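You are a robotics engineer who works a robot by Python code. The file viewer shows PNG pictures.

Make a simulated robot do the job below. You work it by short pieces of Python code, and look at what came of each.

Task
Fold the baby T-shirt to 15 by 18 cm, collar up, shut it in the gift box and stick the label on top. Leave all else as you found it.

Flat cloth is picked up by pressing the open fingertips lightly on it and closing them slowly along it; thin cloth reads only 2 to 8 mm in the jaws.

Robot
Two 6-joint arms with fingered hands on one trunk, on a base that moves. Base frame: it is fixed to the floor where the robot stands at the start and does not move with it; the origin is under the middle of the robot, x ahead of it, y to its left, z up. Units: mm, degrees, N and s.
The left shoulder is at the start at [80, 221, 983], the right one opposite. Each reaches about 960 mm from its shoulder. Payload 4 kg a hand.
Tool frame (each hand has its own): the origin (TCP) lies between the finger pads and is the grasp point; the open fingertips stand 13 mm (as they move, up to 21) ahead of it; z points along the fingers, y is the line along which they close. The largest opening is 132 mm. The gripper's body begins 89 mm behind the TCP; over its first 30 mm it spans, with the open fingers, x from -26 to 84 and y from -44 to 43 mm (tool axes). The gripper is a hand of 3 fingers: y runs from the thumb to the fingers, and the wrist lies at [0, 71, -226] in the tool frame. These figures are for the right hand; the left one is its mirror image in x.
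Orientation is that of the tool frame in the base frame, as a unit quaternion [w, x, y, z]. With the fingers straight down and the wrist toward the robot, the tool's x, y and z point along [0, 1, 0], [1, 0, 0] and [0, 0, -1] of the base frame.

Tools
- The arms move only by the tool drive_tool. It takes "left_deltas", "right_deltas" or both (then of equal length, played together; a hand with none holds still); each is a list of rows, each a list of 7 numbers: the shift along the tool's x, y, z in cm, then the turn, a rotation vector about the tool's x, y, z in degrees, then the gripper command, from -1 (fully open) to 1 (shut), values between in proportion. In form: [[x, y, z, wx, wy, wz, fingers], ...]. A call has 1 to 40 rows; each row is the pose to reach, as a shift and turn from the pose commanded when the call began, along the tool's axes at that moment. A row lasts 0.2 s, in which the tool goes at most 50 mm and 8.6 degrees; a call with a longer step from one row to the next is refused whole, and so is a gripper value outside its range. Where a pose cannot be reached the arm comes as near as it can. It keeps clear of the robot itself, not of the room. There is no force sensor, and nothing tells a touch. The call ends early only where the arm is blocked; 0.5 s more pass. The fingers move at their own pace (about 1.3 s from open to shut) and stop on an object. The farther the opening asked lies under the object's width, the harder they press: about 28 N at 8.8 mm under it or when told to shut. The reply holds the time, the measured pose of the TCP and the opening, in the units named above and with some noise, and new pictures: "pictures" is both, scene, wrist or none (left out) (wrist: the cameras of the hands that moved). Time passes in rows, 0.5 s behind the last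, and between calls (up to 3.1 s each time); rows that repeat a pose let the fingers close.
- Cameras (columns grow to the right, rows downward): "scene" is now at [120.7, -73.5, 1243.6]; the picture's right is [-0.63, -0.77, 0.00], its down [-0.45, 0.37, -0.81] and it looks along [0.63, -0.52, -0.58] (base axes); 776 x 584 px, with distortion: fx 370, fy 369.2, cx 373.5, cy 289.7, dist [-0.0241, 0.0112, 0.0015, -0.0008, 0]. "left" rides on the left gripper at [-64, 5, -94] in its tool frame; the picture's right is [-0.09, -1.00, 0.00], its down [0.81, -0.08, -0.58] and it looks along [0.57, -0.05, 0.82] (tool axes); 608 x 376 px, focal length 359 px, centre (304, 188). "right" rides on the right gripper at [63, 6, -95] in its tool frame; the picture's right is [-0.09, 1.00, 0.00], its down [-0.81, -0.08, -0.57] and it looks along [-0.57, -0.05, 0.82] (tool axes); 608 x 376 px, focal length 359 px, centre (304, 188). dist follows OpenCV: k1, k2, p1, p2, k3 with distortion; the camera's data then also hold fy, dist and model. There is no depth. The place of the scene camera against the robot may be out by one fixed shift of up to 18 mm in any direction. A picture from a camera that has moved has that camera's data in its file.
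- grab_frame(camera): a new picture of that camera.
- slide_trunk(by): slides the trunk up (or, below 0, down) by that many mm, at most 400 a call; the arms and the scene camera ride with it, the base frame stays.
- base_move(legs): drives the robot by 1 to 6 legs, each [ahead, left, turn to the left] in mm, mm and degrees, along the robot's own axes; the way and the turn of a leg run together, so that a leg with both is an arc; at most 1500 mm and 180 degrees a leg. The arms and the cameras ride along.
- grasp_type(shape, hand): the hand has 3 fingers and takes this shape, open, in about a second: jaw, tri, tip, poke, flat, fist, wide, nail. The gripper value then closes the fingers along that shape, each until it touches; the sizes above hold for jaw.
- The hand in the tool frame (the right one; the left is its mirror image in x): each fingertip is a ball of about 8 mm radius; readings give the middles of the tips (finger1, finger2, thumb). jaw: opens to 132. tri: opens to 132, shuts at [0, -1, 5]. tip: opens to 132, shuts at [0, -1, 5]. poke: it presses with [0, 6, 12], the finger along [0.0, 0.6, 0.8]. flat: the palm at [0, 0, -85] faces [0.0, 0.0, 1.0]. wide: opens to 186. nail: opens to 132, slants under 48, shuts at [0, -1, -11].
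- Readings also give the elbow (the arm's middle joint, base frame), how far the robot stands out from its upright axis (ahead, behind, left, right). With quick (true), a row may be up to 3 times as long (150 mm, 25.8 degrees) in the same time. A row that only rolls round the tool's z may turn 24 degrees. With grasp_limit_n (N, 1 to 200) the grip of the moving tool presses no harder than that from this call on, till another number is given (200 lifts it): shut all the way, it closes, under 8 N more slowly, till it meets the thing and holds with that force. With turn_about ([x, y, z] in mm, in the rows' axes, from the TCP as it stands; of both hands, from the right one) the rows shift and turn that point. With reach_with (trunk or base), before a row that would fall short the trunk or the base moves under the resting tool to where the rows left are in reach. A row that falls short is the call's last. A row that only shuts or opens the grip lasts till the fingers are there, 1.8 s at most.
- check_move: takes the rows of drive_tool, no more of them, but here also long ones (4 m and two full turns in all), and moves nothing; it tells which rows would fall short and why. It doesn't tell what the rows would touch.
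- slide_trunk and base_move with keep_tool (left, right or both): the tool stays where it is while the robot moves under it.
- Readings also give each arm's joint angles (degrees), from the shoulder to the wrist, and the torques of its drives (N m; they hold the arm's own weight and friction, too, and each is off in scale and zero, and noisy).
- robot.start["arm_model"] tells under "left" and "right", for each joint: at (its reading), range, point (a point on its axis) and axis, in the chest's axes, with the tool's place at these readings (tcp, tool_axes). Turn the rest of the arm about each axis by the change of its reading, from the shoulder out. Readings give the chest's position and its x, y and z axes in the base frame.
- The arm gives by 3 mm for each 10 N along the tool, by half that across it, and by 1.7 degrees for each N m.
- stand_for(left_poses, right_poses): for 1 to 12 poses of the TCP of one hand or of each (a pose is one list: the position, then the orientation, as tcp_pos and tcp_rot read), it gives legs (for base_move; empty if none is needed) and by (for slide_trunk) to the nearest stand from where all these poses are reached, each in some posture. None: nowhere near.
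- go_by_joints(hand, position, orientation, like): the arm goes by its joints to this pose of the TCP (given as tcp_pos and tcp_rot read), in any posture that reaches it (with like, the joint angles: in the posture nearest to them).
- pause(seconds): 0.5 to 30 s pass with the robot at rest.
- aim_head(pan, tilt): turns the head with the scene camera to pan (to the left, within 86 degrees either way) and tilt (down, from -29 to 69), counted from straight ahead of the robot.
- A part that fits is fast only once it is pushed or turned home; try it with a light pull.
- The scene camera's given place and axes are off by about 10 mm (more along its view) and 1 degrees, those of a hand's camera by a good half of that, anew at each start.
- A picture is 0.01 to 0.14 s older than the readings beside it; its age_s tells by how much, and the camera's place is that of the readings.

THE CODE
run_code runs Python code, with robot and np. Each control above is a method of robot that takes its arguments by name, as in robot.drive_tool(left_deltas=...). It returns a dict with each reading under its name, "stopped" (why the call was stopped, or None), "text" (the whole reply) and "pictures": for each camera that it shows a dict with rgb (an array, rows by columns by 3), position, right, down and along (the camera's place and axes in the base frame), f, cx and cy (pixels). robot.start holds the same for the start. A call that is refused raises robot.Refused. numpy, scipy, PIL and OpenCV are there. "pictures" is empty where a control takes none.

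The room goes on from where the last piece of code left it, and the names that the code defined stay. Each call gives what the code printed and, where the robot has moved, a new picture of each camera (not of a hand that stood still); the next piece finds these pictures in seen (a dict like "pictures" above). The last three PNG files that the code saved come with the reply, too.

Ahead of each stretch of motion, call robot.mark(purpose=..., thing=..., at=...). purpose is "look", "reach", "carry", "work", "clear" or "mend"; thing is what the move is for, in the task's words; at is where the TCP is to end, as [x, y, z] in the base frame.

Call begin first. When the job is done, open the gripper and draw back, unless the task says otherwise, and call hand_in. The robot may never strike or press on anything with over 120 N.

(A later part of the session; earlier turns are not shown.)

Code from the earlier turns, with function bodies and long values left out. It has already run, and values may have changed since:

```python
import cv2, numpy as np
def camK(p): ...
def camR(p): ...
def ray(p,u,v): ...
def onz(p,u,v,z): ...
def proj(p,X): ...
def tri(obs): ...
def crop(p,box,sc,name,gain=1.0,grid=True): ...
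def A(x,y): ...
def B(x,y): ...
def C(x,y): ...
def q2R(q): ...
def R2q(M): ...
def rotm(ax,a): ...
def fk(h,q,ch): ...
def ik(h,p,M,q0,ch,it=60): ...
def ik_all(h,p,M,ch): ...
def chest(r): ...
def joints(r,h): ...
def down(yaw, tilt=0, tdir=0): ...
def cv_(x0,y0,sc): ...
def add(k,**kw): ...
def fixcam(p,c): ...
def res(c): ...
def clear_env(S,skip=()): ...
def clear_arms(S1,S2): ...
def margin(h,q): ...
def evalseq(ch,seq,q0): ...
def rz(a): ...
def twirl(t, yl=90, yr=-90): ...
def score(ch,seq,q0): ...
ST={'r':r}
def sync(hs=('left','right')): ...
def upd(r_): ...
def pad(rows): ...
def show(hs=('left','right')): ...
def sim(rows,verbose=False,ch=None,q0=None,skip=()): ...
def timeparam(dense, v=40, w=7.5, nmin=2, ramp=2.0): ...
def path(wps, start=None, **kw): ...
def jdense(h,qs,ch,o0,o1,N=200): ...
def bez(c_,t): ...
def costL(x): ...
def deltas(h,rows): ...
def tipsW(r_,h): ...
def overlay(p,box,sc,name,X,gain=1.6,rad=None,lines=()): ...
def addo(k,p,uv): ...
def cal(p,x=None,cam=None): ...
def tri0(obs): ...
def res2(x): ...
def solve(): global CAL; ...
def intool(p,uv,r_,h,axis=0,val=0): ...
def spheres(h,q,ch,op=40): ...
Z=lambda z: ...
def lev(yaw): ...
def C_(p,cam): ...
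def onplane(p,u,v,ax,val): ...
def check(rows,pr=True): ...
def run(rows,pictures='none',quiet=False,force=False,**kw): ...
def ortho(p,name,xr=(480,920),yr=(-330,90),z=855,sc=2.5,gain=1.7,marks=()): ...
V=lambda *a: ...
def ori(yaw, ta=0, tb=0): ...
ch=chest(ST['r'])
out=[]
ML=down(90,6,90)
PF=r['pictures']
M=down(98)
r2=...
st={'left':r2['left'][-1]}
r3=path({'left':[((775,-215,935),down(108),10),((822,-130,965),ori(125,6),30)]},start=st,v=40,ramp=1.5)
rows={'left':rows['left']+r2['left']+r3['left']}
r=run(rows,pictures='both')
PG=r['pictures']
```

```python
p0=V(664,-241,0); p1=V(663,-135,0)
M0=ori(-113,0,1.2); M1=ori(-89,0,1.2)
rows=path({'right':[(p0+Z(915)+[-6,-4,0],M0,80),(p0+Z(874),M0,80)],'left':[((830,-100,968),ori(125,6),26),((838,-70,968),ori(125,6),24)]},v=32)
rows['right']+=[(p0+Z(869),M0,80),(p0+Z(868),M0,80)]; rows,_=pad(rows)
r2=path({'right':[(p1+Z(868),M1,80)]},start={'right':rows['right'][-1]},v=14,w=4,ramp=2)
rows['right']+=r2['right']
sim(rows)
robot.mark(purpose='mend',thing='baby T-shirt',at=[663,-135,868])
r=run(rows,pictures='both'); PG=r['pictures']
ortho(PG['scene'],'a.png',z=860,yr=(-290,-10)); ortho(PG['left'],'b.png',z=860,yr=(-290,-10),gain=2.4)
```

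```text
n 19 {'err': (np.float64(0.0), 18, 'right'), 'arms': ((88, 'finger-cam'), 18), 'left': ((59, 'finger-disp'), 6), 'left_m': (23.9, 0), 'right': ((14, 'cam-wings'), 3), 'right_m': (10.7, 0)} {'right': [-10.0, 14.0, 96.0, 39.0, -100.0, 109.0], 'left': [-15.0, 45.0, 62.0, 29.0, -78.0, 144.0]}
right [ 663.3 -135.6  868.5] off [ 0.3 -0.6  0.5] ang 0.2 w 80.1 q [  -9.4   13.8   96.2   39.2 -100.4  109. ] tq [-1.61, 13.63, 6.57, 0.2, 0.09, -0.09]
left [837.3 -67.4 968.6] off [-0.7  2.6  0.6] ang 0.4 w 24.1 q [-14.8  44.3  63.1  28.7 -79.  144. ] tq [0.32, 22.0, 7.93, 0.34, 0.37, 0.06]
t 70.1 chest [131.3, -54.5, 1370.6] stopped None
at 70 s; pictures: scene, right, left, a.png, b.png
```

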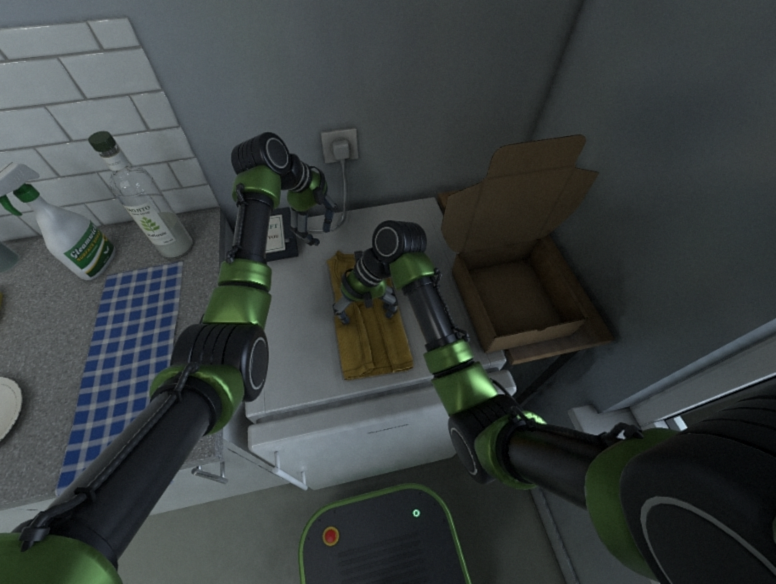

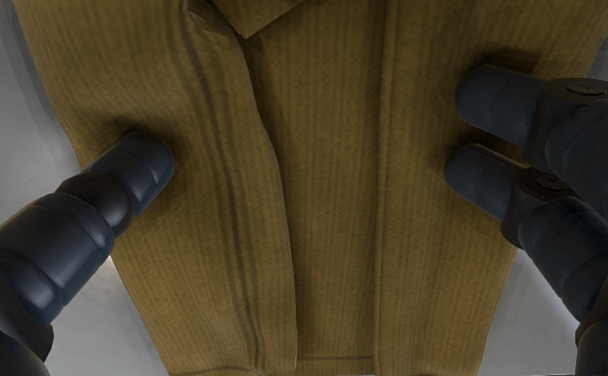

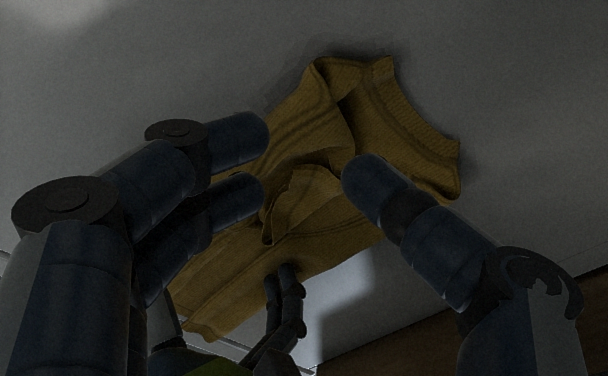

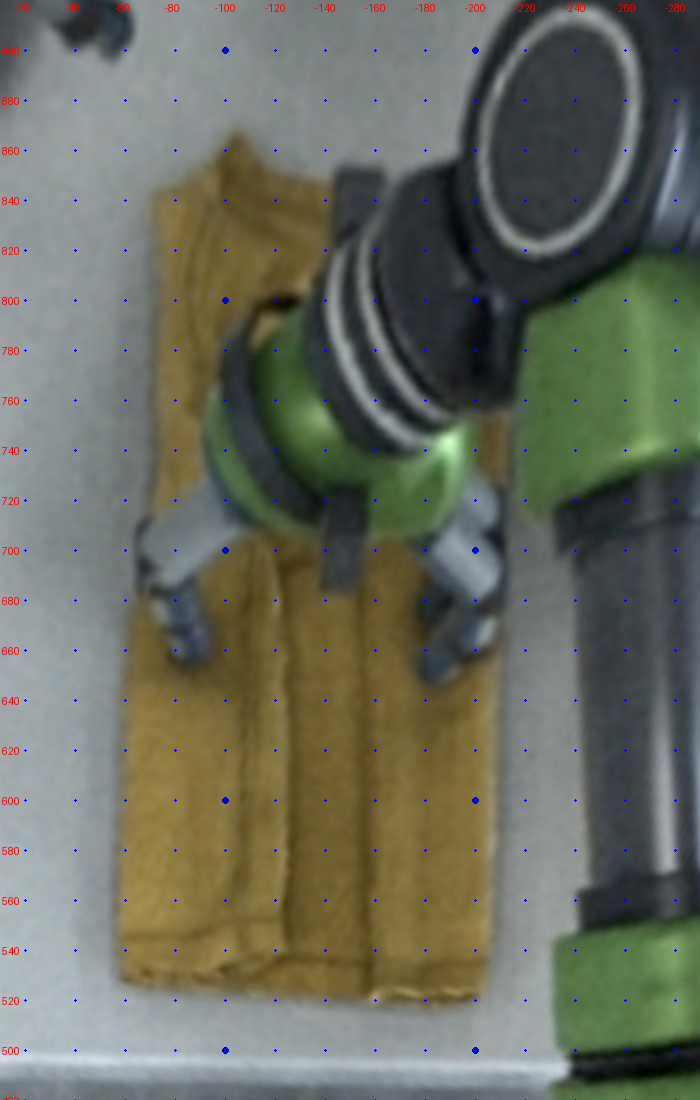

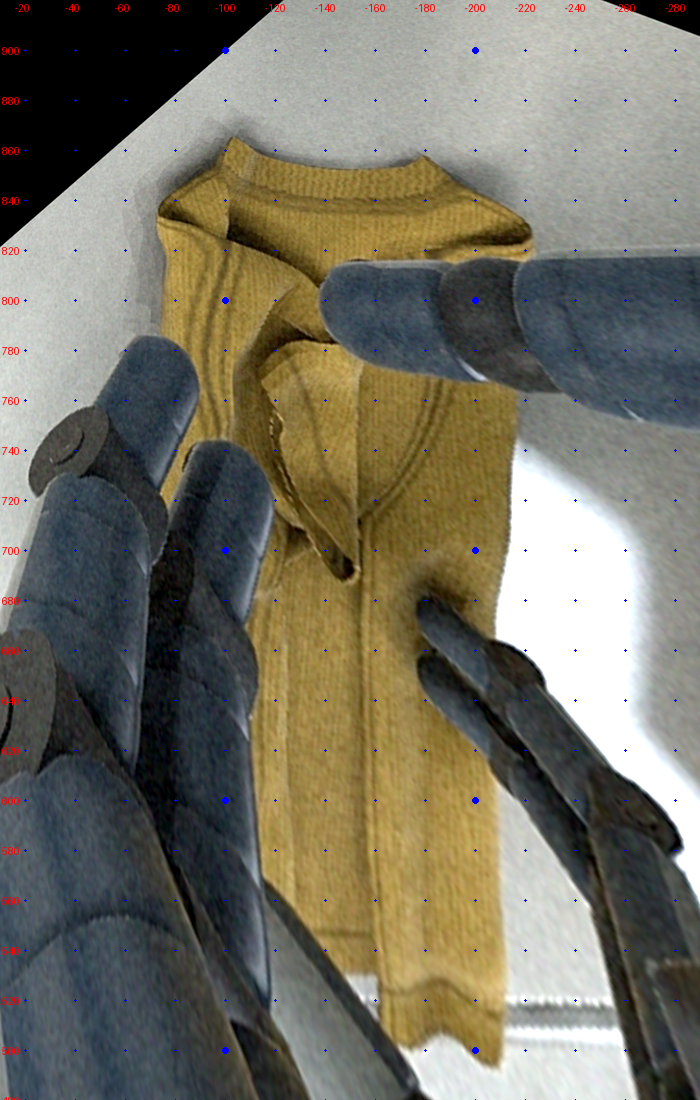

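```python
pL=V(829,-94,0); pR=V(827,-193,0)
ch=chest(ST['r'])
def test(poses,q0=None,op=24):
    q=q0 or {h:joints(ST['r'],h) for h in poses}; S={}
    for h,(p,M) in poses.items(): q[h],e=ik(h,V(*p),M,q[h],chest(ST['r'])); S[h]=spheres(h,q[h],chest(ST['r']),op); print(h,q[h].round(),round(e),clear_env(S[h]),end=' | ')
    print(clear_arms(S['left'],S['right']) if len(S)==2 else ''); return q
for yl,tl,yr,tr_ in[(146,8,-158,-6),(146,6,-156,-6),(146,8,-160,-8)]:
    q=test({'left':(pL+Z(868),ori(yl,tl,1.2)),'right':(pR+Z(868),ori(yr,tr_,1.2))},{'left':V(0,40,60,20,-70,150),'right':V(0,40,60,20,-70,150)})
for yl,tl,yr,tr_ in[(125,0,-150,0),(130,6,-150,-6),(132,10,-155,-8)]:
  for tb in(-25,-40):
    q=test({'left':((590,-83,892),ori(yl,tl,tb)),'right':((588,-182,892),ori(yr,tr_,tb))},{'left':V(-20,0,110,20,-50,150),'right':V(0,0,110,20,-50,150)},0)
print(ori(146,8)[:,2],ori(-158,-6)[:,2],ori(130,0,-30)[:,2])
```

```text
left [-19.  40.  54.  18. -58. 163.] 0 (23, 'cam-disp') | right [ -4.  31.  70.  18. -66. 161.] 0 (23, 'fore-wings') | (21, 'hand-hand')
left [-19.  40.  55.  16. -58. 164.] 0 (27, 'cam-disp') | right [ -4.  31.  70.  19. -66. 159.] 0 (21, 'fore-wings') | (18, 'hand-hand')
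left [-19.  40.  54.  18. -58. 163.] 0 (23, 'cam-disp') | right [ -3.  31.  70.  18. -65. 163.] 0 (18, 'fore-wings') | (25, 'hand-hand')
left [-22.  -9. 118.  37. -54. 141.] 0 (114, 'hand-fridge') | right [ -3. -21. 127.  33. -49. 145.] 0 (96, 'cam-boxL') | (45, 'finger-finger')
left [-18. -16. 115.  63. -42. 117.] 0 (87, 'fore-counter') | right [  2. -27. 123.  63. -36. 116.] 0 (78, 'cam-boxL') | (65, 'finger-finger')
left [-21.  -9. 118.  36. -53. 149.] 0 (108, 'cam-fridge') | right [  0. -19. 126.  39. -53. 145.] 0 (85, 'cam-boxL') | (55, 'finger-finger')
left [-18. -16. 116.  60. -38. 126.] 0 (89, 'fore-counter') | right [  5. -26. 123.  66. -39. 120.] 0 (69, 'cam-boxL') | (67, 'finger-finger')
left [-20.  -9. 117.  37. -53. 152.] 0 (103, 'cam-fridge') | right [ -1. -20. 126.  34. -49. 152.] 0 (83, 'cam-boxL') | (62, 'finger-finger')
left [-18. -16. 115.  59. -37. 131.] 0 (86, 'cam-fridge') | right [  2. -27. 123.  61. -32. 126.] 0 (68, 'cam-boxL') | (66, 'finger-finger')
[-0.1 -0.1 -1. ] [-0.   0.1 -1. ] [ 0.3 -0.4 -0.9]
at 70 s; pictures: none, as the robot has not moved
```

```python
ML=ori(146,7,4.5); MR=ori(-158,-6,4.5)
rows=path({'right':[((668,-140,905),ori(-94,0,1.2),70),((740,-185,945),ori(-128,-3,2),40),((818,-195,915),MR,25),(pR+Z(876),MR,25)],
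 'left':[((838,-70,966),ori(128,6),24),((836,-74,955),ori(136,7,2),24),((831,-88,915),ML,25),(pL+Z(876),ML,25)]},v=36)
for z in(869,865.5): rows['left'].append((pL+Z(z),ML,25)); rows['right'].append((pR+Z(z),MR,25))
sim(rows)
robot.mark(purpose='reach',thing='baby T-shirt',at=[827,-193,866])
r=run(rows,pictures='both')
for h in('left','right'): print(tipsW(r,h))
crop(r['pictures']['left'],(0,0,608,376),2,'b.png',2.6);crop(r['pictures']['right'],(0,0,608,376),2,'c.png',2.2)
```

```text
n 15 {'err': (np.float64(0.0), 14, 'right'), 'arms': ((13, 'hand-hand'), 12), 'left': ((24, 'cam-disp'), 14), 'left_m': (6.9, 10), 'right': ((22, 'fore-wings'), 8), 'right_m': (8.0, 10)} {'right': [-4.0, 33.0, 66.0, 16.0, -67.0, 162.0], 'left': [-19.0, 43.0, 49.0, 16.0, -59.0, 163.0]}
right [ 827.8 -193.8  867.4] off [ 0.8 -0.8  1.9] ang 0.5 w 25.5 q [ -4.1  33.   66.9  16.5 -67.4 162.2] tq [-0.9, 17.74, 6.53, -0.15, 0.28, -0.04]
left [827.9 -91.4 867.7] off [-1.1  2.6  2.2] ang 0.2 w 24.1 q [-18.9  42.3  50.5  16.5 -60.4 163.2] tq [0.22, 19.76, 6.35, 0.1, 0.4, -0.05]
t 73.8 chest [130.8, -54.5, 1370.8] stopped None
[[ 817.2  -70.3  862.8]
 [ 803.5  -89.2  865.9]
 [ 844.5 -103.8  862.5]]
[[ 812.5 -212.5  861.9]
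 [ 804.2 -190.7  865.2]
 [ 846.8 -185.5  861.1]]
at 74 s; pictures: scene, right, left, b.png, c.png
```

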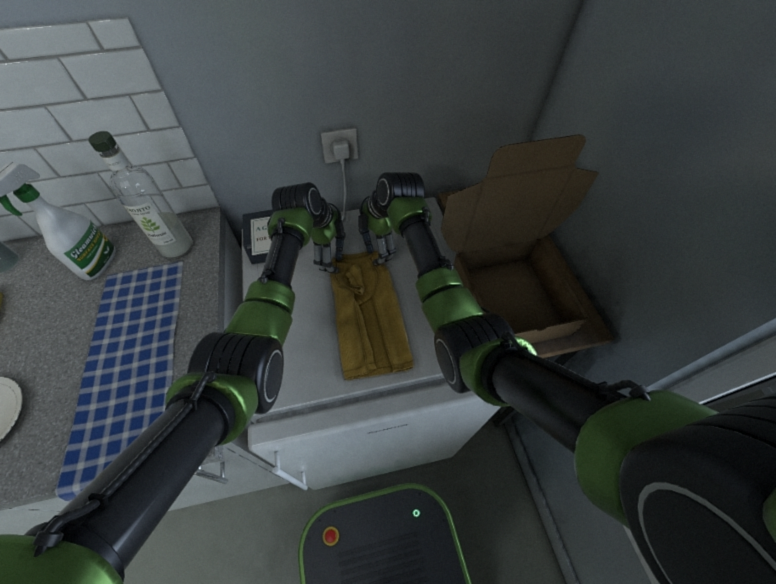

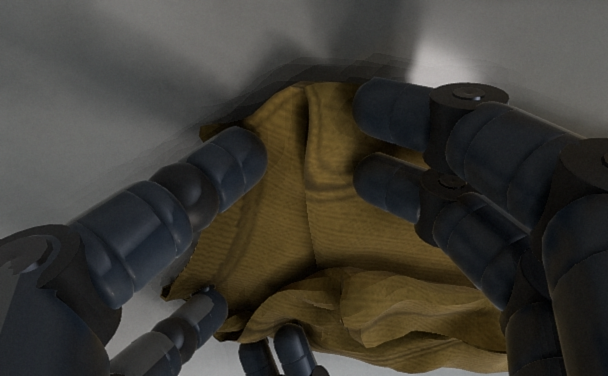

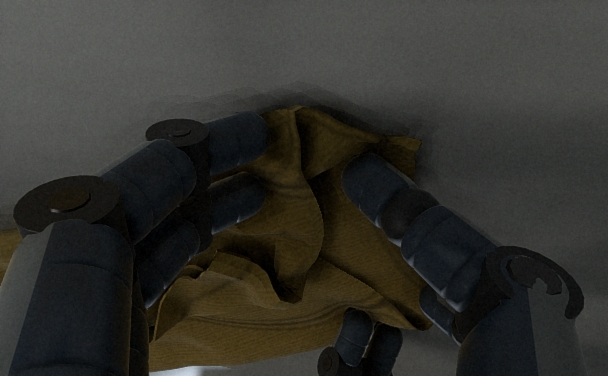

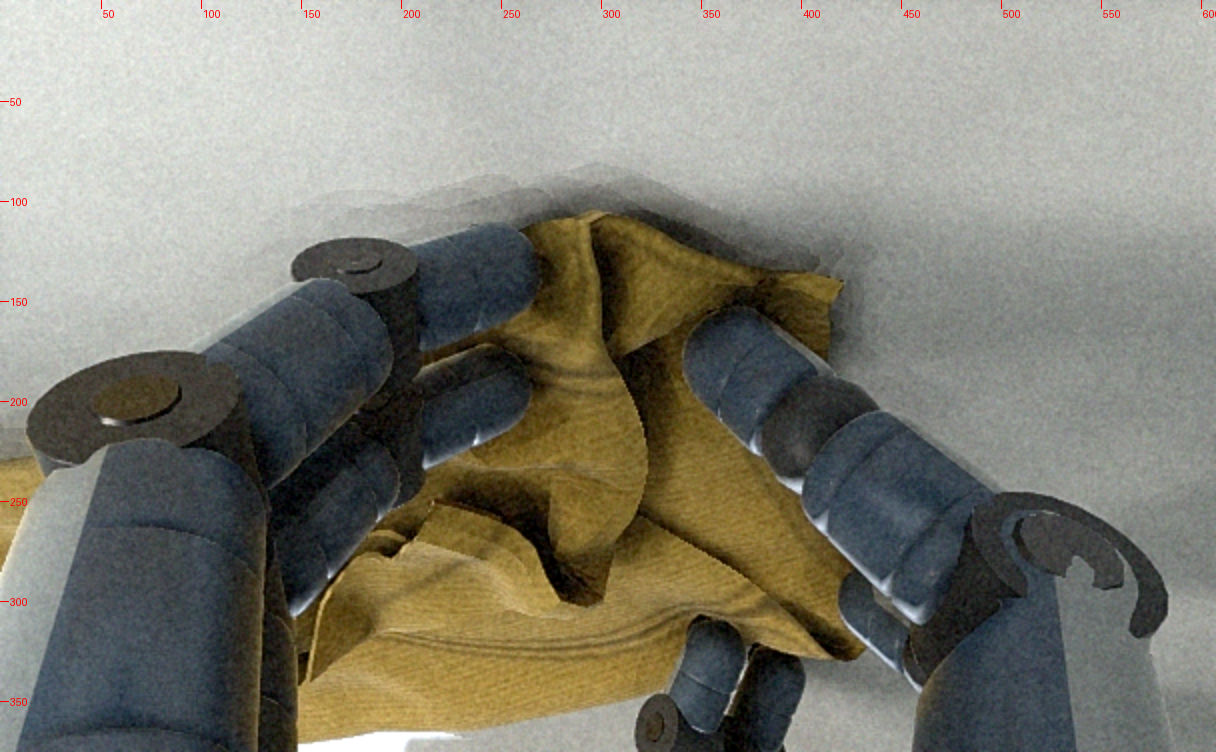

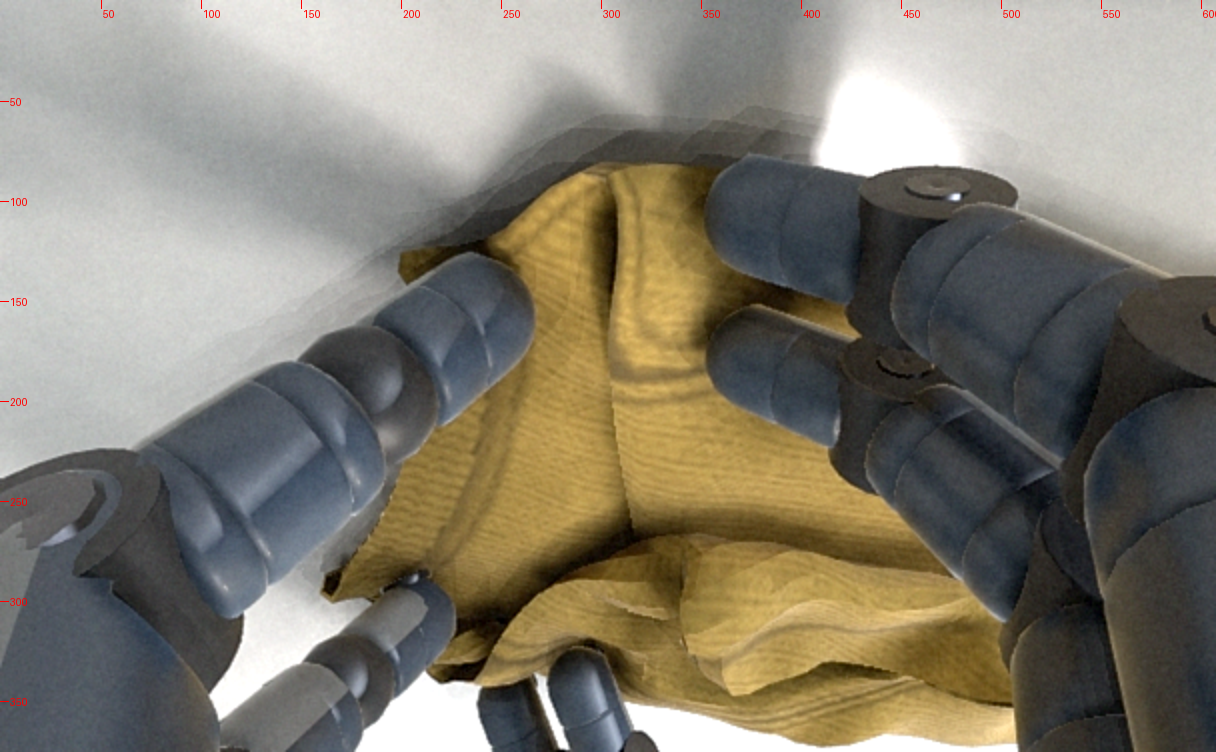

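```python
n=6
rows={'left':[(pL+Z(865.3-k/n*1.3),ML,25*(1-k/n)) for k in range(1,n+1)],'right':[(pR+Z(865.3-k/n*1.3),MR,25*(1-k/n)) for k in range(1,n+1)]}
for h in rows: rows[h]+= [rows[h][-1]]*2
st={h:v[-1] for h,v in rows.items()}
r2=path({'left':[((820,-94,900),ori(144,7,2),0),((785,-92,948),ori(140,7,-6),0)],'right':[((818,-193,900),ori(-157,-6,2),0),((783,-191,948),ori(-155,-6,-6),0)]},start=st,v=18,ramp=2)
rows={h:rows[h]+r2[h] for h in rows}
sim(rows)
robot.mark(purpose='work',thing='baby T-shirt',at=[785,-92,948])
r=run(rows,pictures='both')
crop(r['pictures']['scene'],(280,210,460,400),6,'a.png',1.7)
crop(r['pictures']['left'],(0,0,608,376),2,'b.png',2.6);crop(r['pictures']['right'],(0,0,608,376),2,'c.png',2.2)
```

```text
n 16 {'err': (np.float64(0.0), 15, 'right'), 'arms': ((13, 'hand-hand'), 0), 'left': ((23, 'cam-disp'), 3), 'left_m': (8.7, 0), 'right': ((11, 'fore-wings'), 12), 'right_m': (9.1, 15)} {'left': [-19.0, 30.0, 83.0, 21.0, -71.0, 163.0], 'right': [-3.0, 23.0, 95.0, 21.0, -76.0, 163.0]}
left [784.1 -89.3 949.2] off [-0.9  2.7  1.2] ang 0.7 w 7.1 q [-18.5  30.   83.8  20.6 -72.5 163. ] tq [0.16, 18.67, 7.91, 0.08, 0.46, 0.03]
right [ 783.8 -191.9  947.4] off [ 0.8 -0.9 -0.6] ang 0.2 w 7.7 q [ -2.9  22.5  95.4  20.4 -75.8 163. ] tq [-0.26, 17.47, 8.38, -0.02, 0.62, -0.03]
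t 78.0 chest [131.5, -54.6, 1370.6] stopped None
at 78 s; pictures: scene, right, left, a.png, b.png, c.png
```

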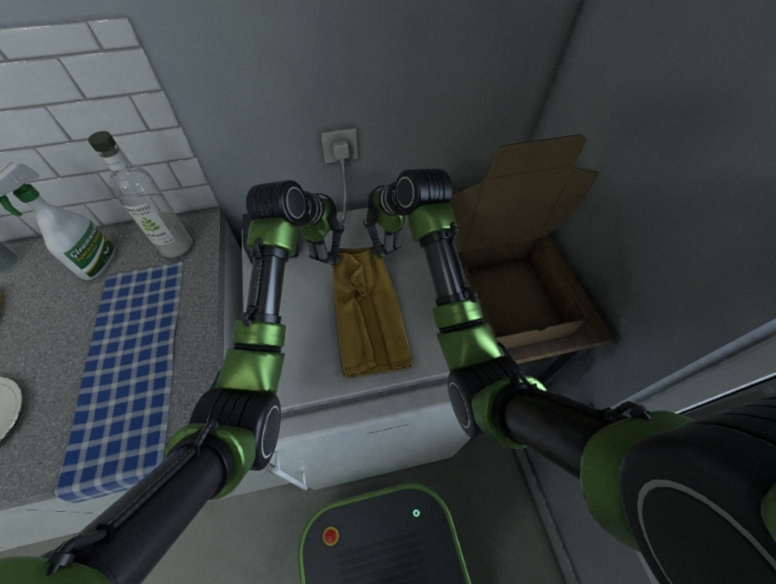

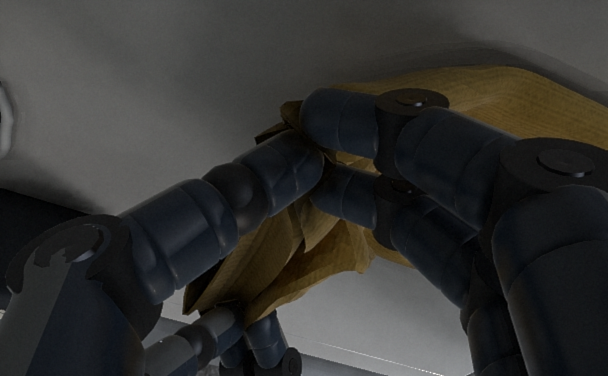

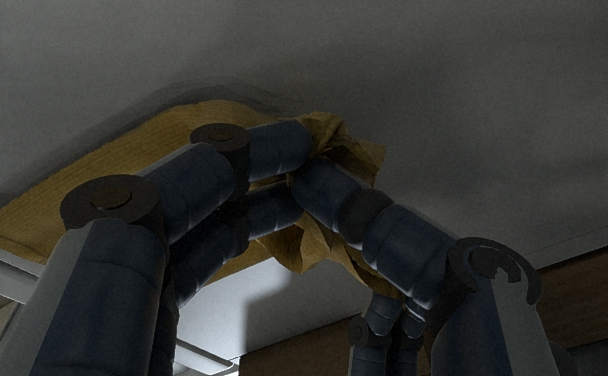

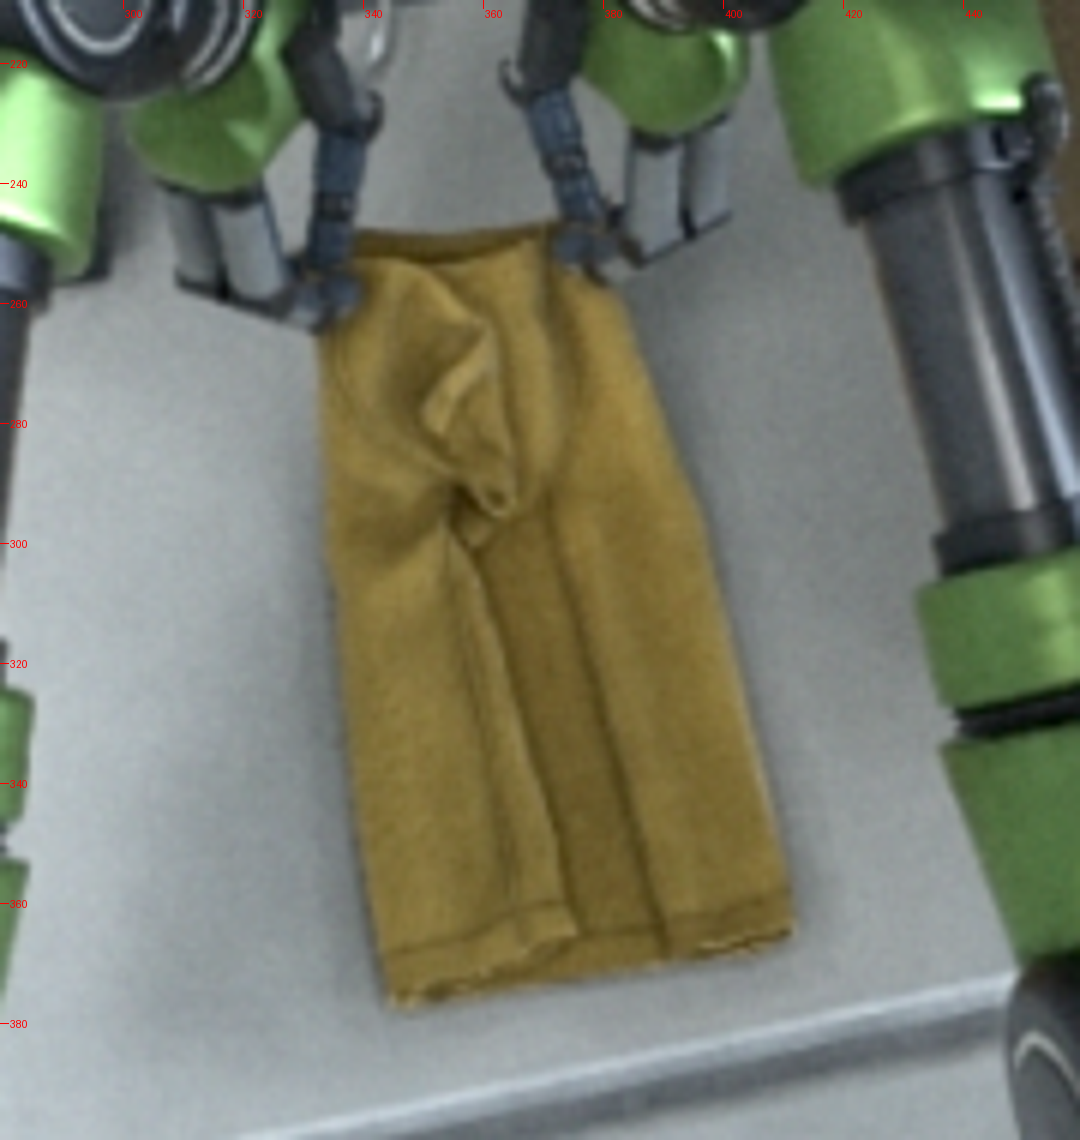

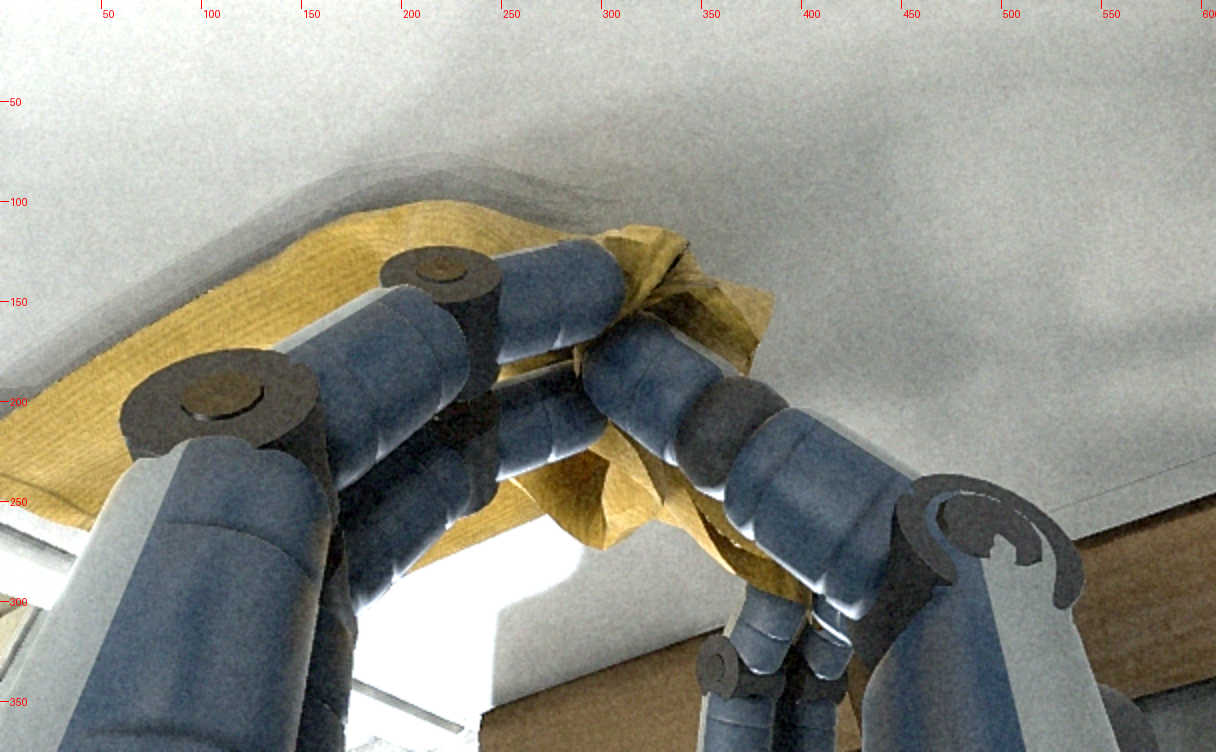

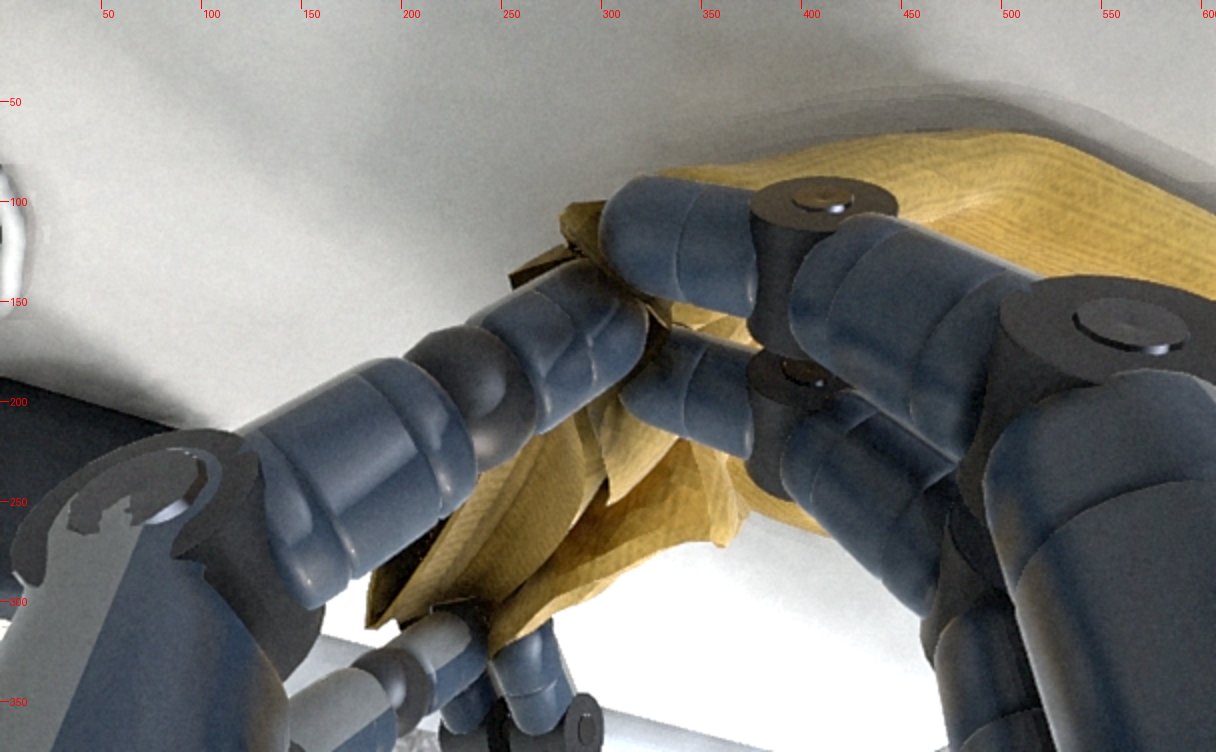

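```python
rows=path({'left':[((712,-88,976),ori(138,8,-16),0),((645,-85,950),ori(136,9,-27),0),((610,-83,915),ori(134,10,-34),0),((596,-82,897),ori(134,10,-38),0)],
'right':[((709,-187,976),ori(-154,-7,-16),0),((641,-184,950),ori(-155,-8,-27),0),((605,-182,915),ori(-156,-8,-34),0),((591,-181,897),ori(-157,-8,-38),0)]},v=18,ramp=2)
sim(rows)
robot.mark(purpose='work',thing='baby T-shirt',at=[596,-82,897])
r=run(rows,pictures='both'); PH=r['pictures']
ortho(PH['scene'],'a.png',z=865,xr=(480,780),yr=(-290,-10),sc=3.5)
crop(r['pictures']['left'],(0,0,608,376),2,'b.png',2.6);crop(r['pictures']['right'],(0,0,608,376),2,'c.png',2.2)
```

```text
n 15 {'err': (np.float64(0.0), 14, 'right'), 'arms': ((38, 'hand-hand'), 0), 'left': ((89, 'upper-counter'), 4), 'left_m': (7.3, 4), 'right': ((18, 'fore-wings'), 0), 'right_m': (7.8, 3)} {'left': [-19.0, -15.0, 116.0, 52.0, -37.0, 138.0], 'right': [-0.0, -27.0, 125.0, 51.0, -32.0, 137.0]}
left [594.7 -80.  899.3] off [-1.3  2.   2.3] ang 0.3 w 7.0 q [-18.4 -14.8 116.9  51.6 -38.  138.7] tq [-0.14, 4.96, 7.94, 0.52, 0.72, -0.01]
right [ 591.1 -181.1  897.5] off [ 0.1 -0.1  0.5] ang 0.4 w 7.5 q [ -0.9 -26.3 124.9  49.4 -31.2 137.8] tq [-0.83, 2.63, 8.69, 0.12, 0.63, 0.07]
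t 82.4 chest [128.3, -54.2, 1370.6] stopped None
at 82 s; pictures: scene, right, left, a.png, b.png, c.png
```

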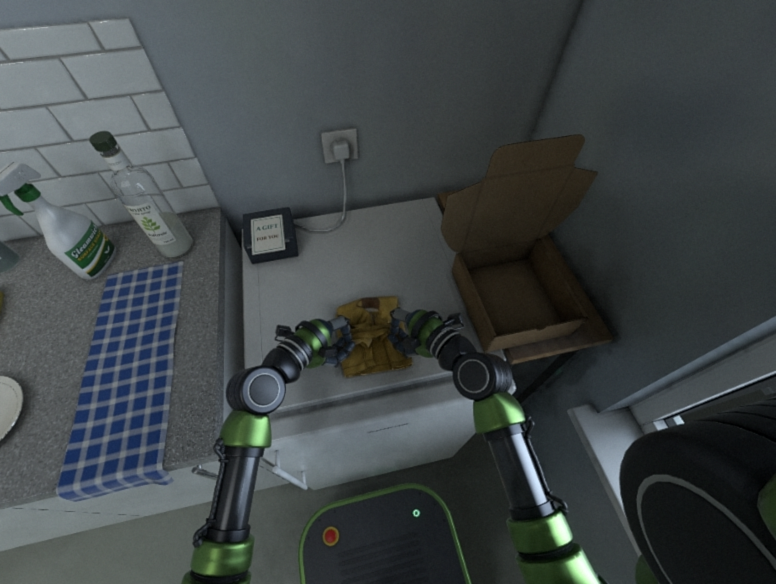

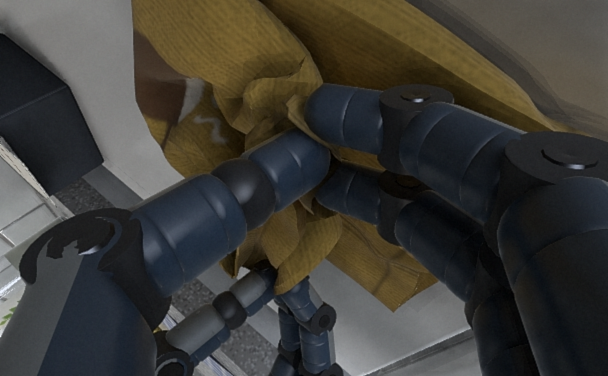

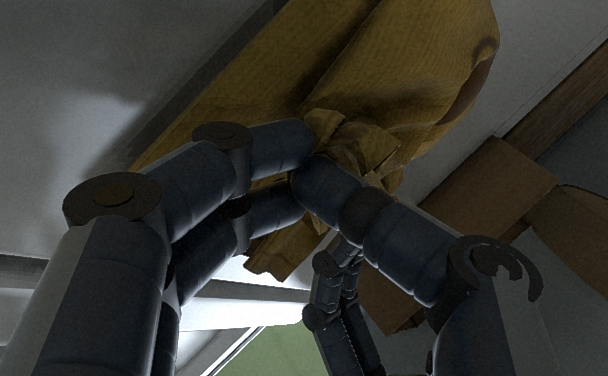

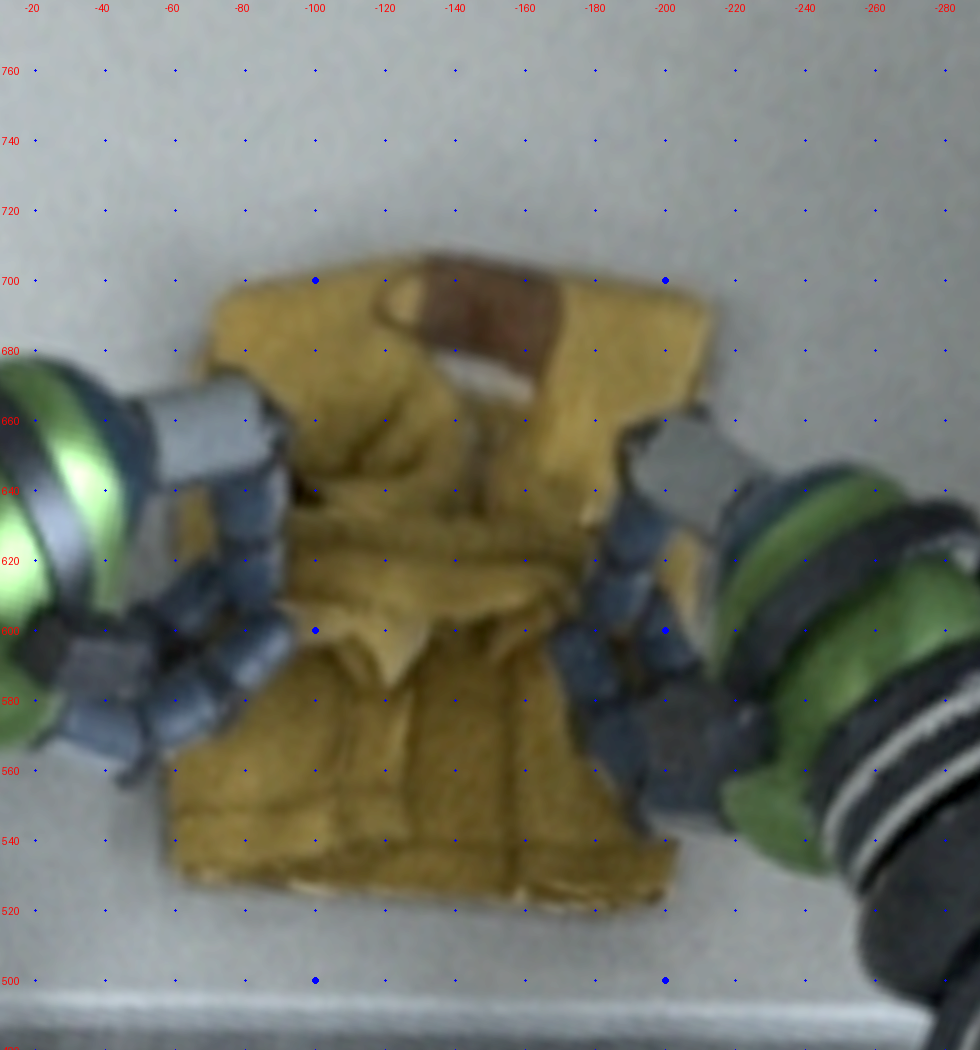

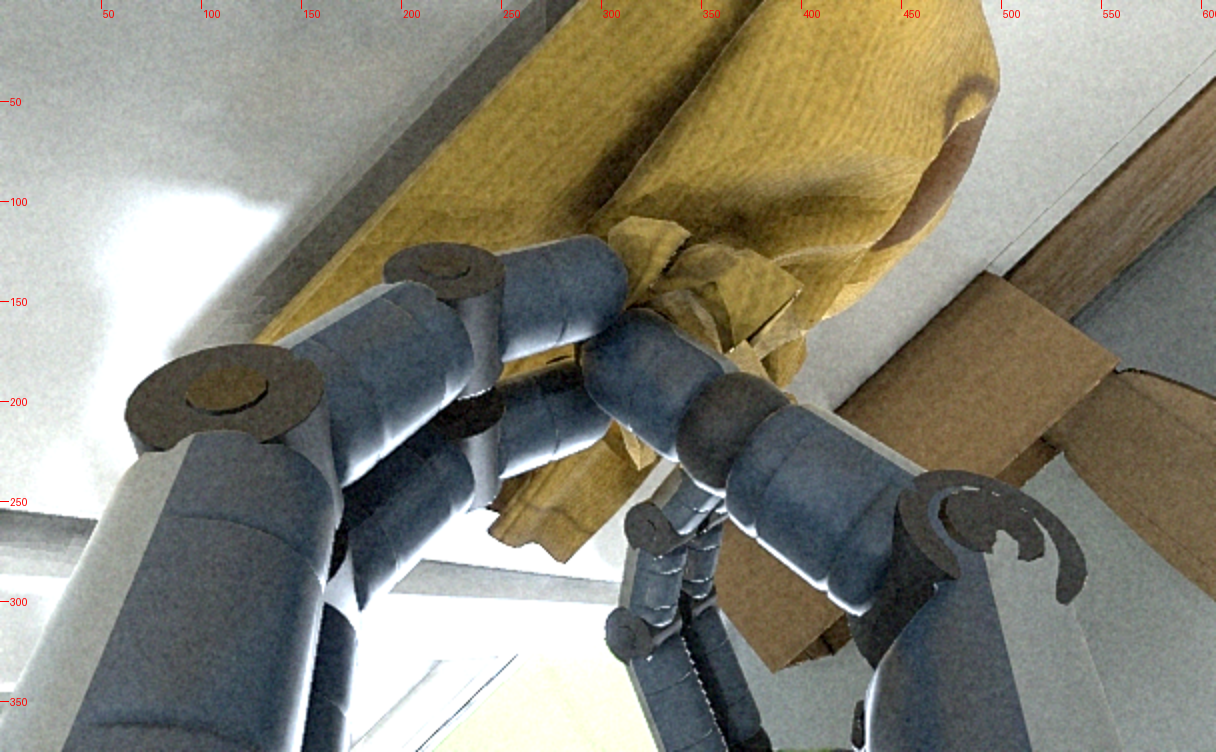

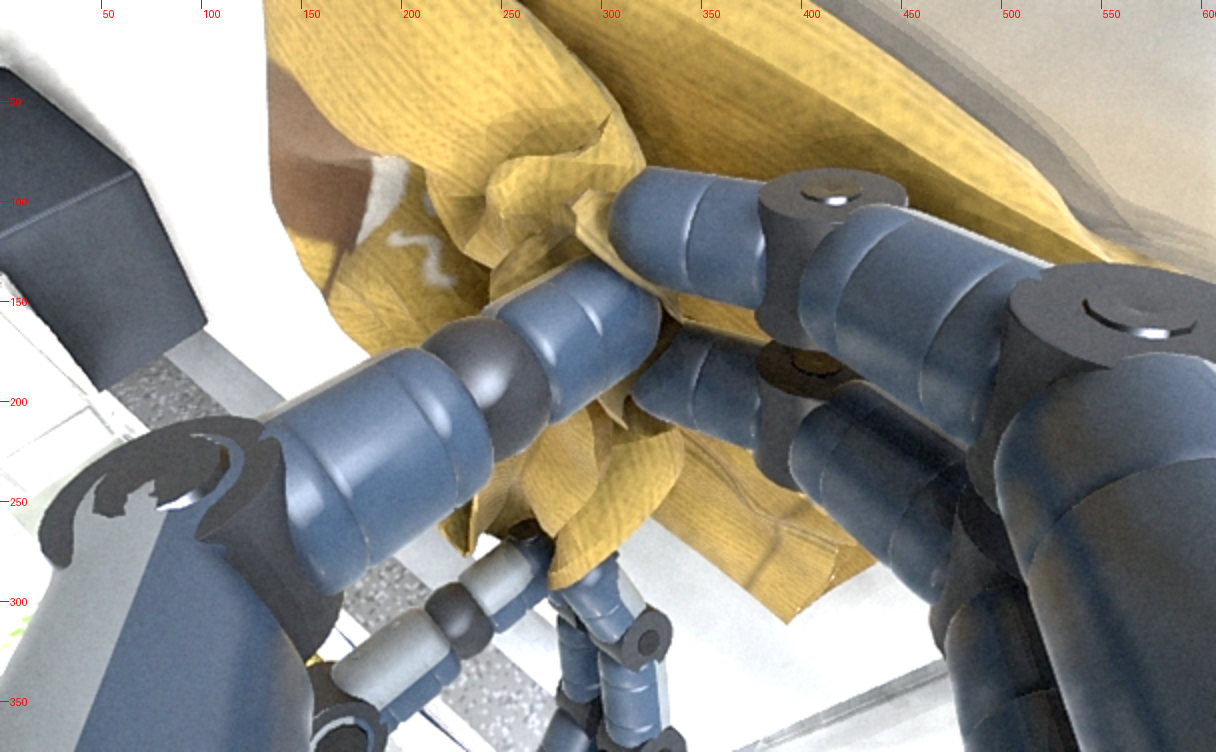

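```python
S_,L_,R_=[cal(PH[c]) for c in('scene','left','right')]
def so(x,y,z=865): return proj(S_,(x,y,z))[0]
print('rim end',tri([(S_,*so(668,-163)),(R_,186,78)]))
print('cup edge',tri([(S_,*so(701,-168)),(R_,135,28)]))
print('handle',tri([(S_,*so(690,-118)),(L_,472,50)]))
print('cup L',tri([(S_,*so(683,-132)),(L_,478,62)]))
print(S_['position'],L_['position'],R_['position'])
for z in(865,875,885,895): print(z,onz(S_,*so(707,-135),z),onz(L_,499,40,z),onz(R_,135,80,z))
crop(PH['scene'],(320,280,430,390),9,'a.png',1.8)
```

```text
rim end (array([ 658. , -161.1,  886.3]), [array([ 0.2, -0.9]), array([5. , 2.4])])
cup edge (array([ 690.5, -166.1,  883.9]), [array([ 0.2, -0.5]), array([2.9, 1.8])])
handle (array([ 674.3, -116.3,  890.5]), [array([0.1, 0.1]), array([ 0.9, -0.5])])
cup L (array([ 673.7, -129.4,  888.3]), [array([-0.7, -1.6]), array([-9.5,  4.7])])
[ 253.   -67.6 1591. ] [605.   19.1 958.6] [ 563.2 -259.9  960.4]
865 [ 707. -135.  865.] [ 719.7 -181.9  865. ] [ 739.4 -100.4  865. ]
875 [ 700.7 -134.1  875. ] [ 707.4 -160.4  875. ] [ 720.9 -117.1  875. ]
885 [ 694.5 -133.1  885. ] [ 695.2 -139.   885. ] [ 702.4 -133.8  885. ]
895 [ 688.2 -132.2  895. ] [ 682.9 -117.5  895. ] [ 683.9 -150.6  895. ]
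at 82 s; pictures: a.png
```

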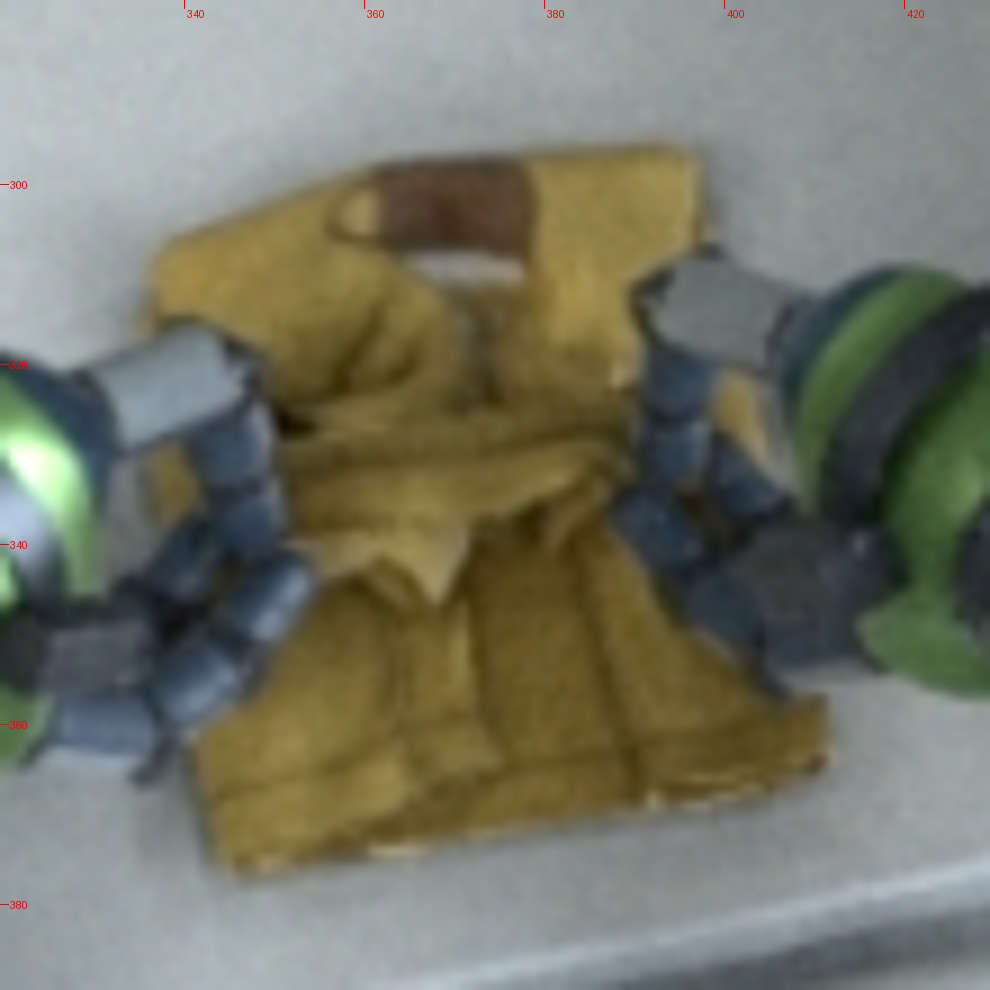

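```python
ML=ori(126,8,-17); MR=ori(-150,-7,-17)
rows=path({'left':[((594,-82,889),ML,0)],'right':[((590,-181,889),MR,0)]},v=10,w=6,ramp=1)
for dx,dy,z,o in[(-3,3,888,10),(-8,6,887,20),(-15,6,887,28),(-26,4,886,28),(-38,2,885,28),(-50,0,885,28),(-60,0,887,28),(-68,1,896,28),(-72,4,915,28)]:
    rows['left'].append((V(594+dx,-82+dy,z),ori(126+dx*.15,8,-17),o)); rows['right'].append((V(590+dx,-181-dy*.6,z),ori(-150-dx*.15,-7,-17),o))
st={h:v[-1] for h,v in rows.items()}
r2=path({'left':[((545,-30,950),ori(110,4,-10),28),((590,25,965),ori(105,0,-5),28)],'right':[((530,-225,950),ori(-130,-4,-10),28),((560,-270,975),ori(-120,0,-5),28)]},start=st,v=40,ramp=1)
rows={h:rows[h]+r2[h] for h in rows}
sim(rows)
robot.mark(purpose='work',thing='baby T-shirt',at=[534,-82,887])
r=run(rows,pictures='both'); PI=r['pictures']
ortho(PI['scene'],'a.png',z=870,xr=(460,760),yr=(-290,-10),sc=3.5)
crop(r['pictures']['left'],(0,0,608,376),2,'b.png',2.6);crop(r['pictures']['right'],(0,0,608,376),2,'c.png',2.2)
```

```text
n 19 {'err': (np.float64(0.0), 18, 'right'), 'arms': ((27, 'finger-finger'), 11), 'left': ((97, 'cam-fridge'), 0), 'left_m': (12.5, 18), 'right': ((72, 'finger-boxL'), 18), 'right_m': (6.6, 18)} {'left': [-8.0, 5.0, 123.0, 42.0, -103.0, 133.0], 'right': [13.0, -0.0, 132.0, 46.0, -108.0, 131.0]}
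left [589.   27.  968.1] off [-1.   2.   3.1] ang 0.2 w 29.6 q [  -8.1    5.2  124.1   41.8 -103.5  133.2] tq [0.2, 9.98, 6.41, 0.29, 0.37, -0.03]
right [ 559.9 -270.4  975.2] off [-0.1 -0.4  0.2] ang 0.2 w 29.6 q [  13.1   -0.5  132.2   45.6 -108.6  131. ] tq [-0.89, 9.28, 6.73, 0.07, 0.36, 0.04]
t 86.8 chest [129.4, -54.4, 1370.6] stopped None
at 87 s; pictures: scene, right, left, a.png, b.png, c.png
```

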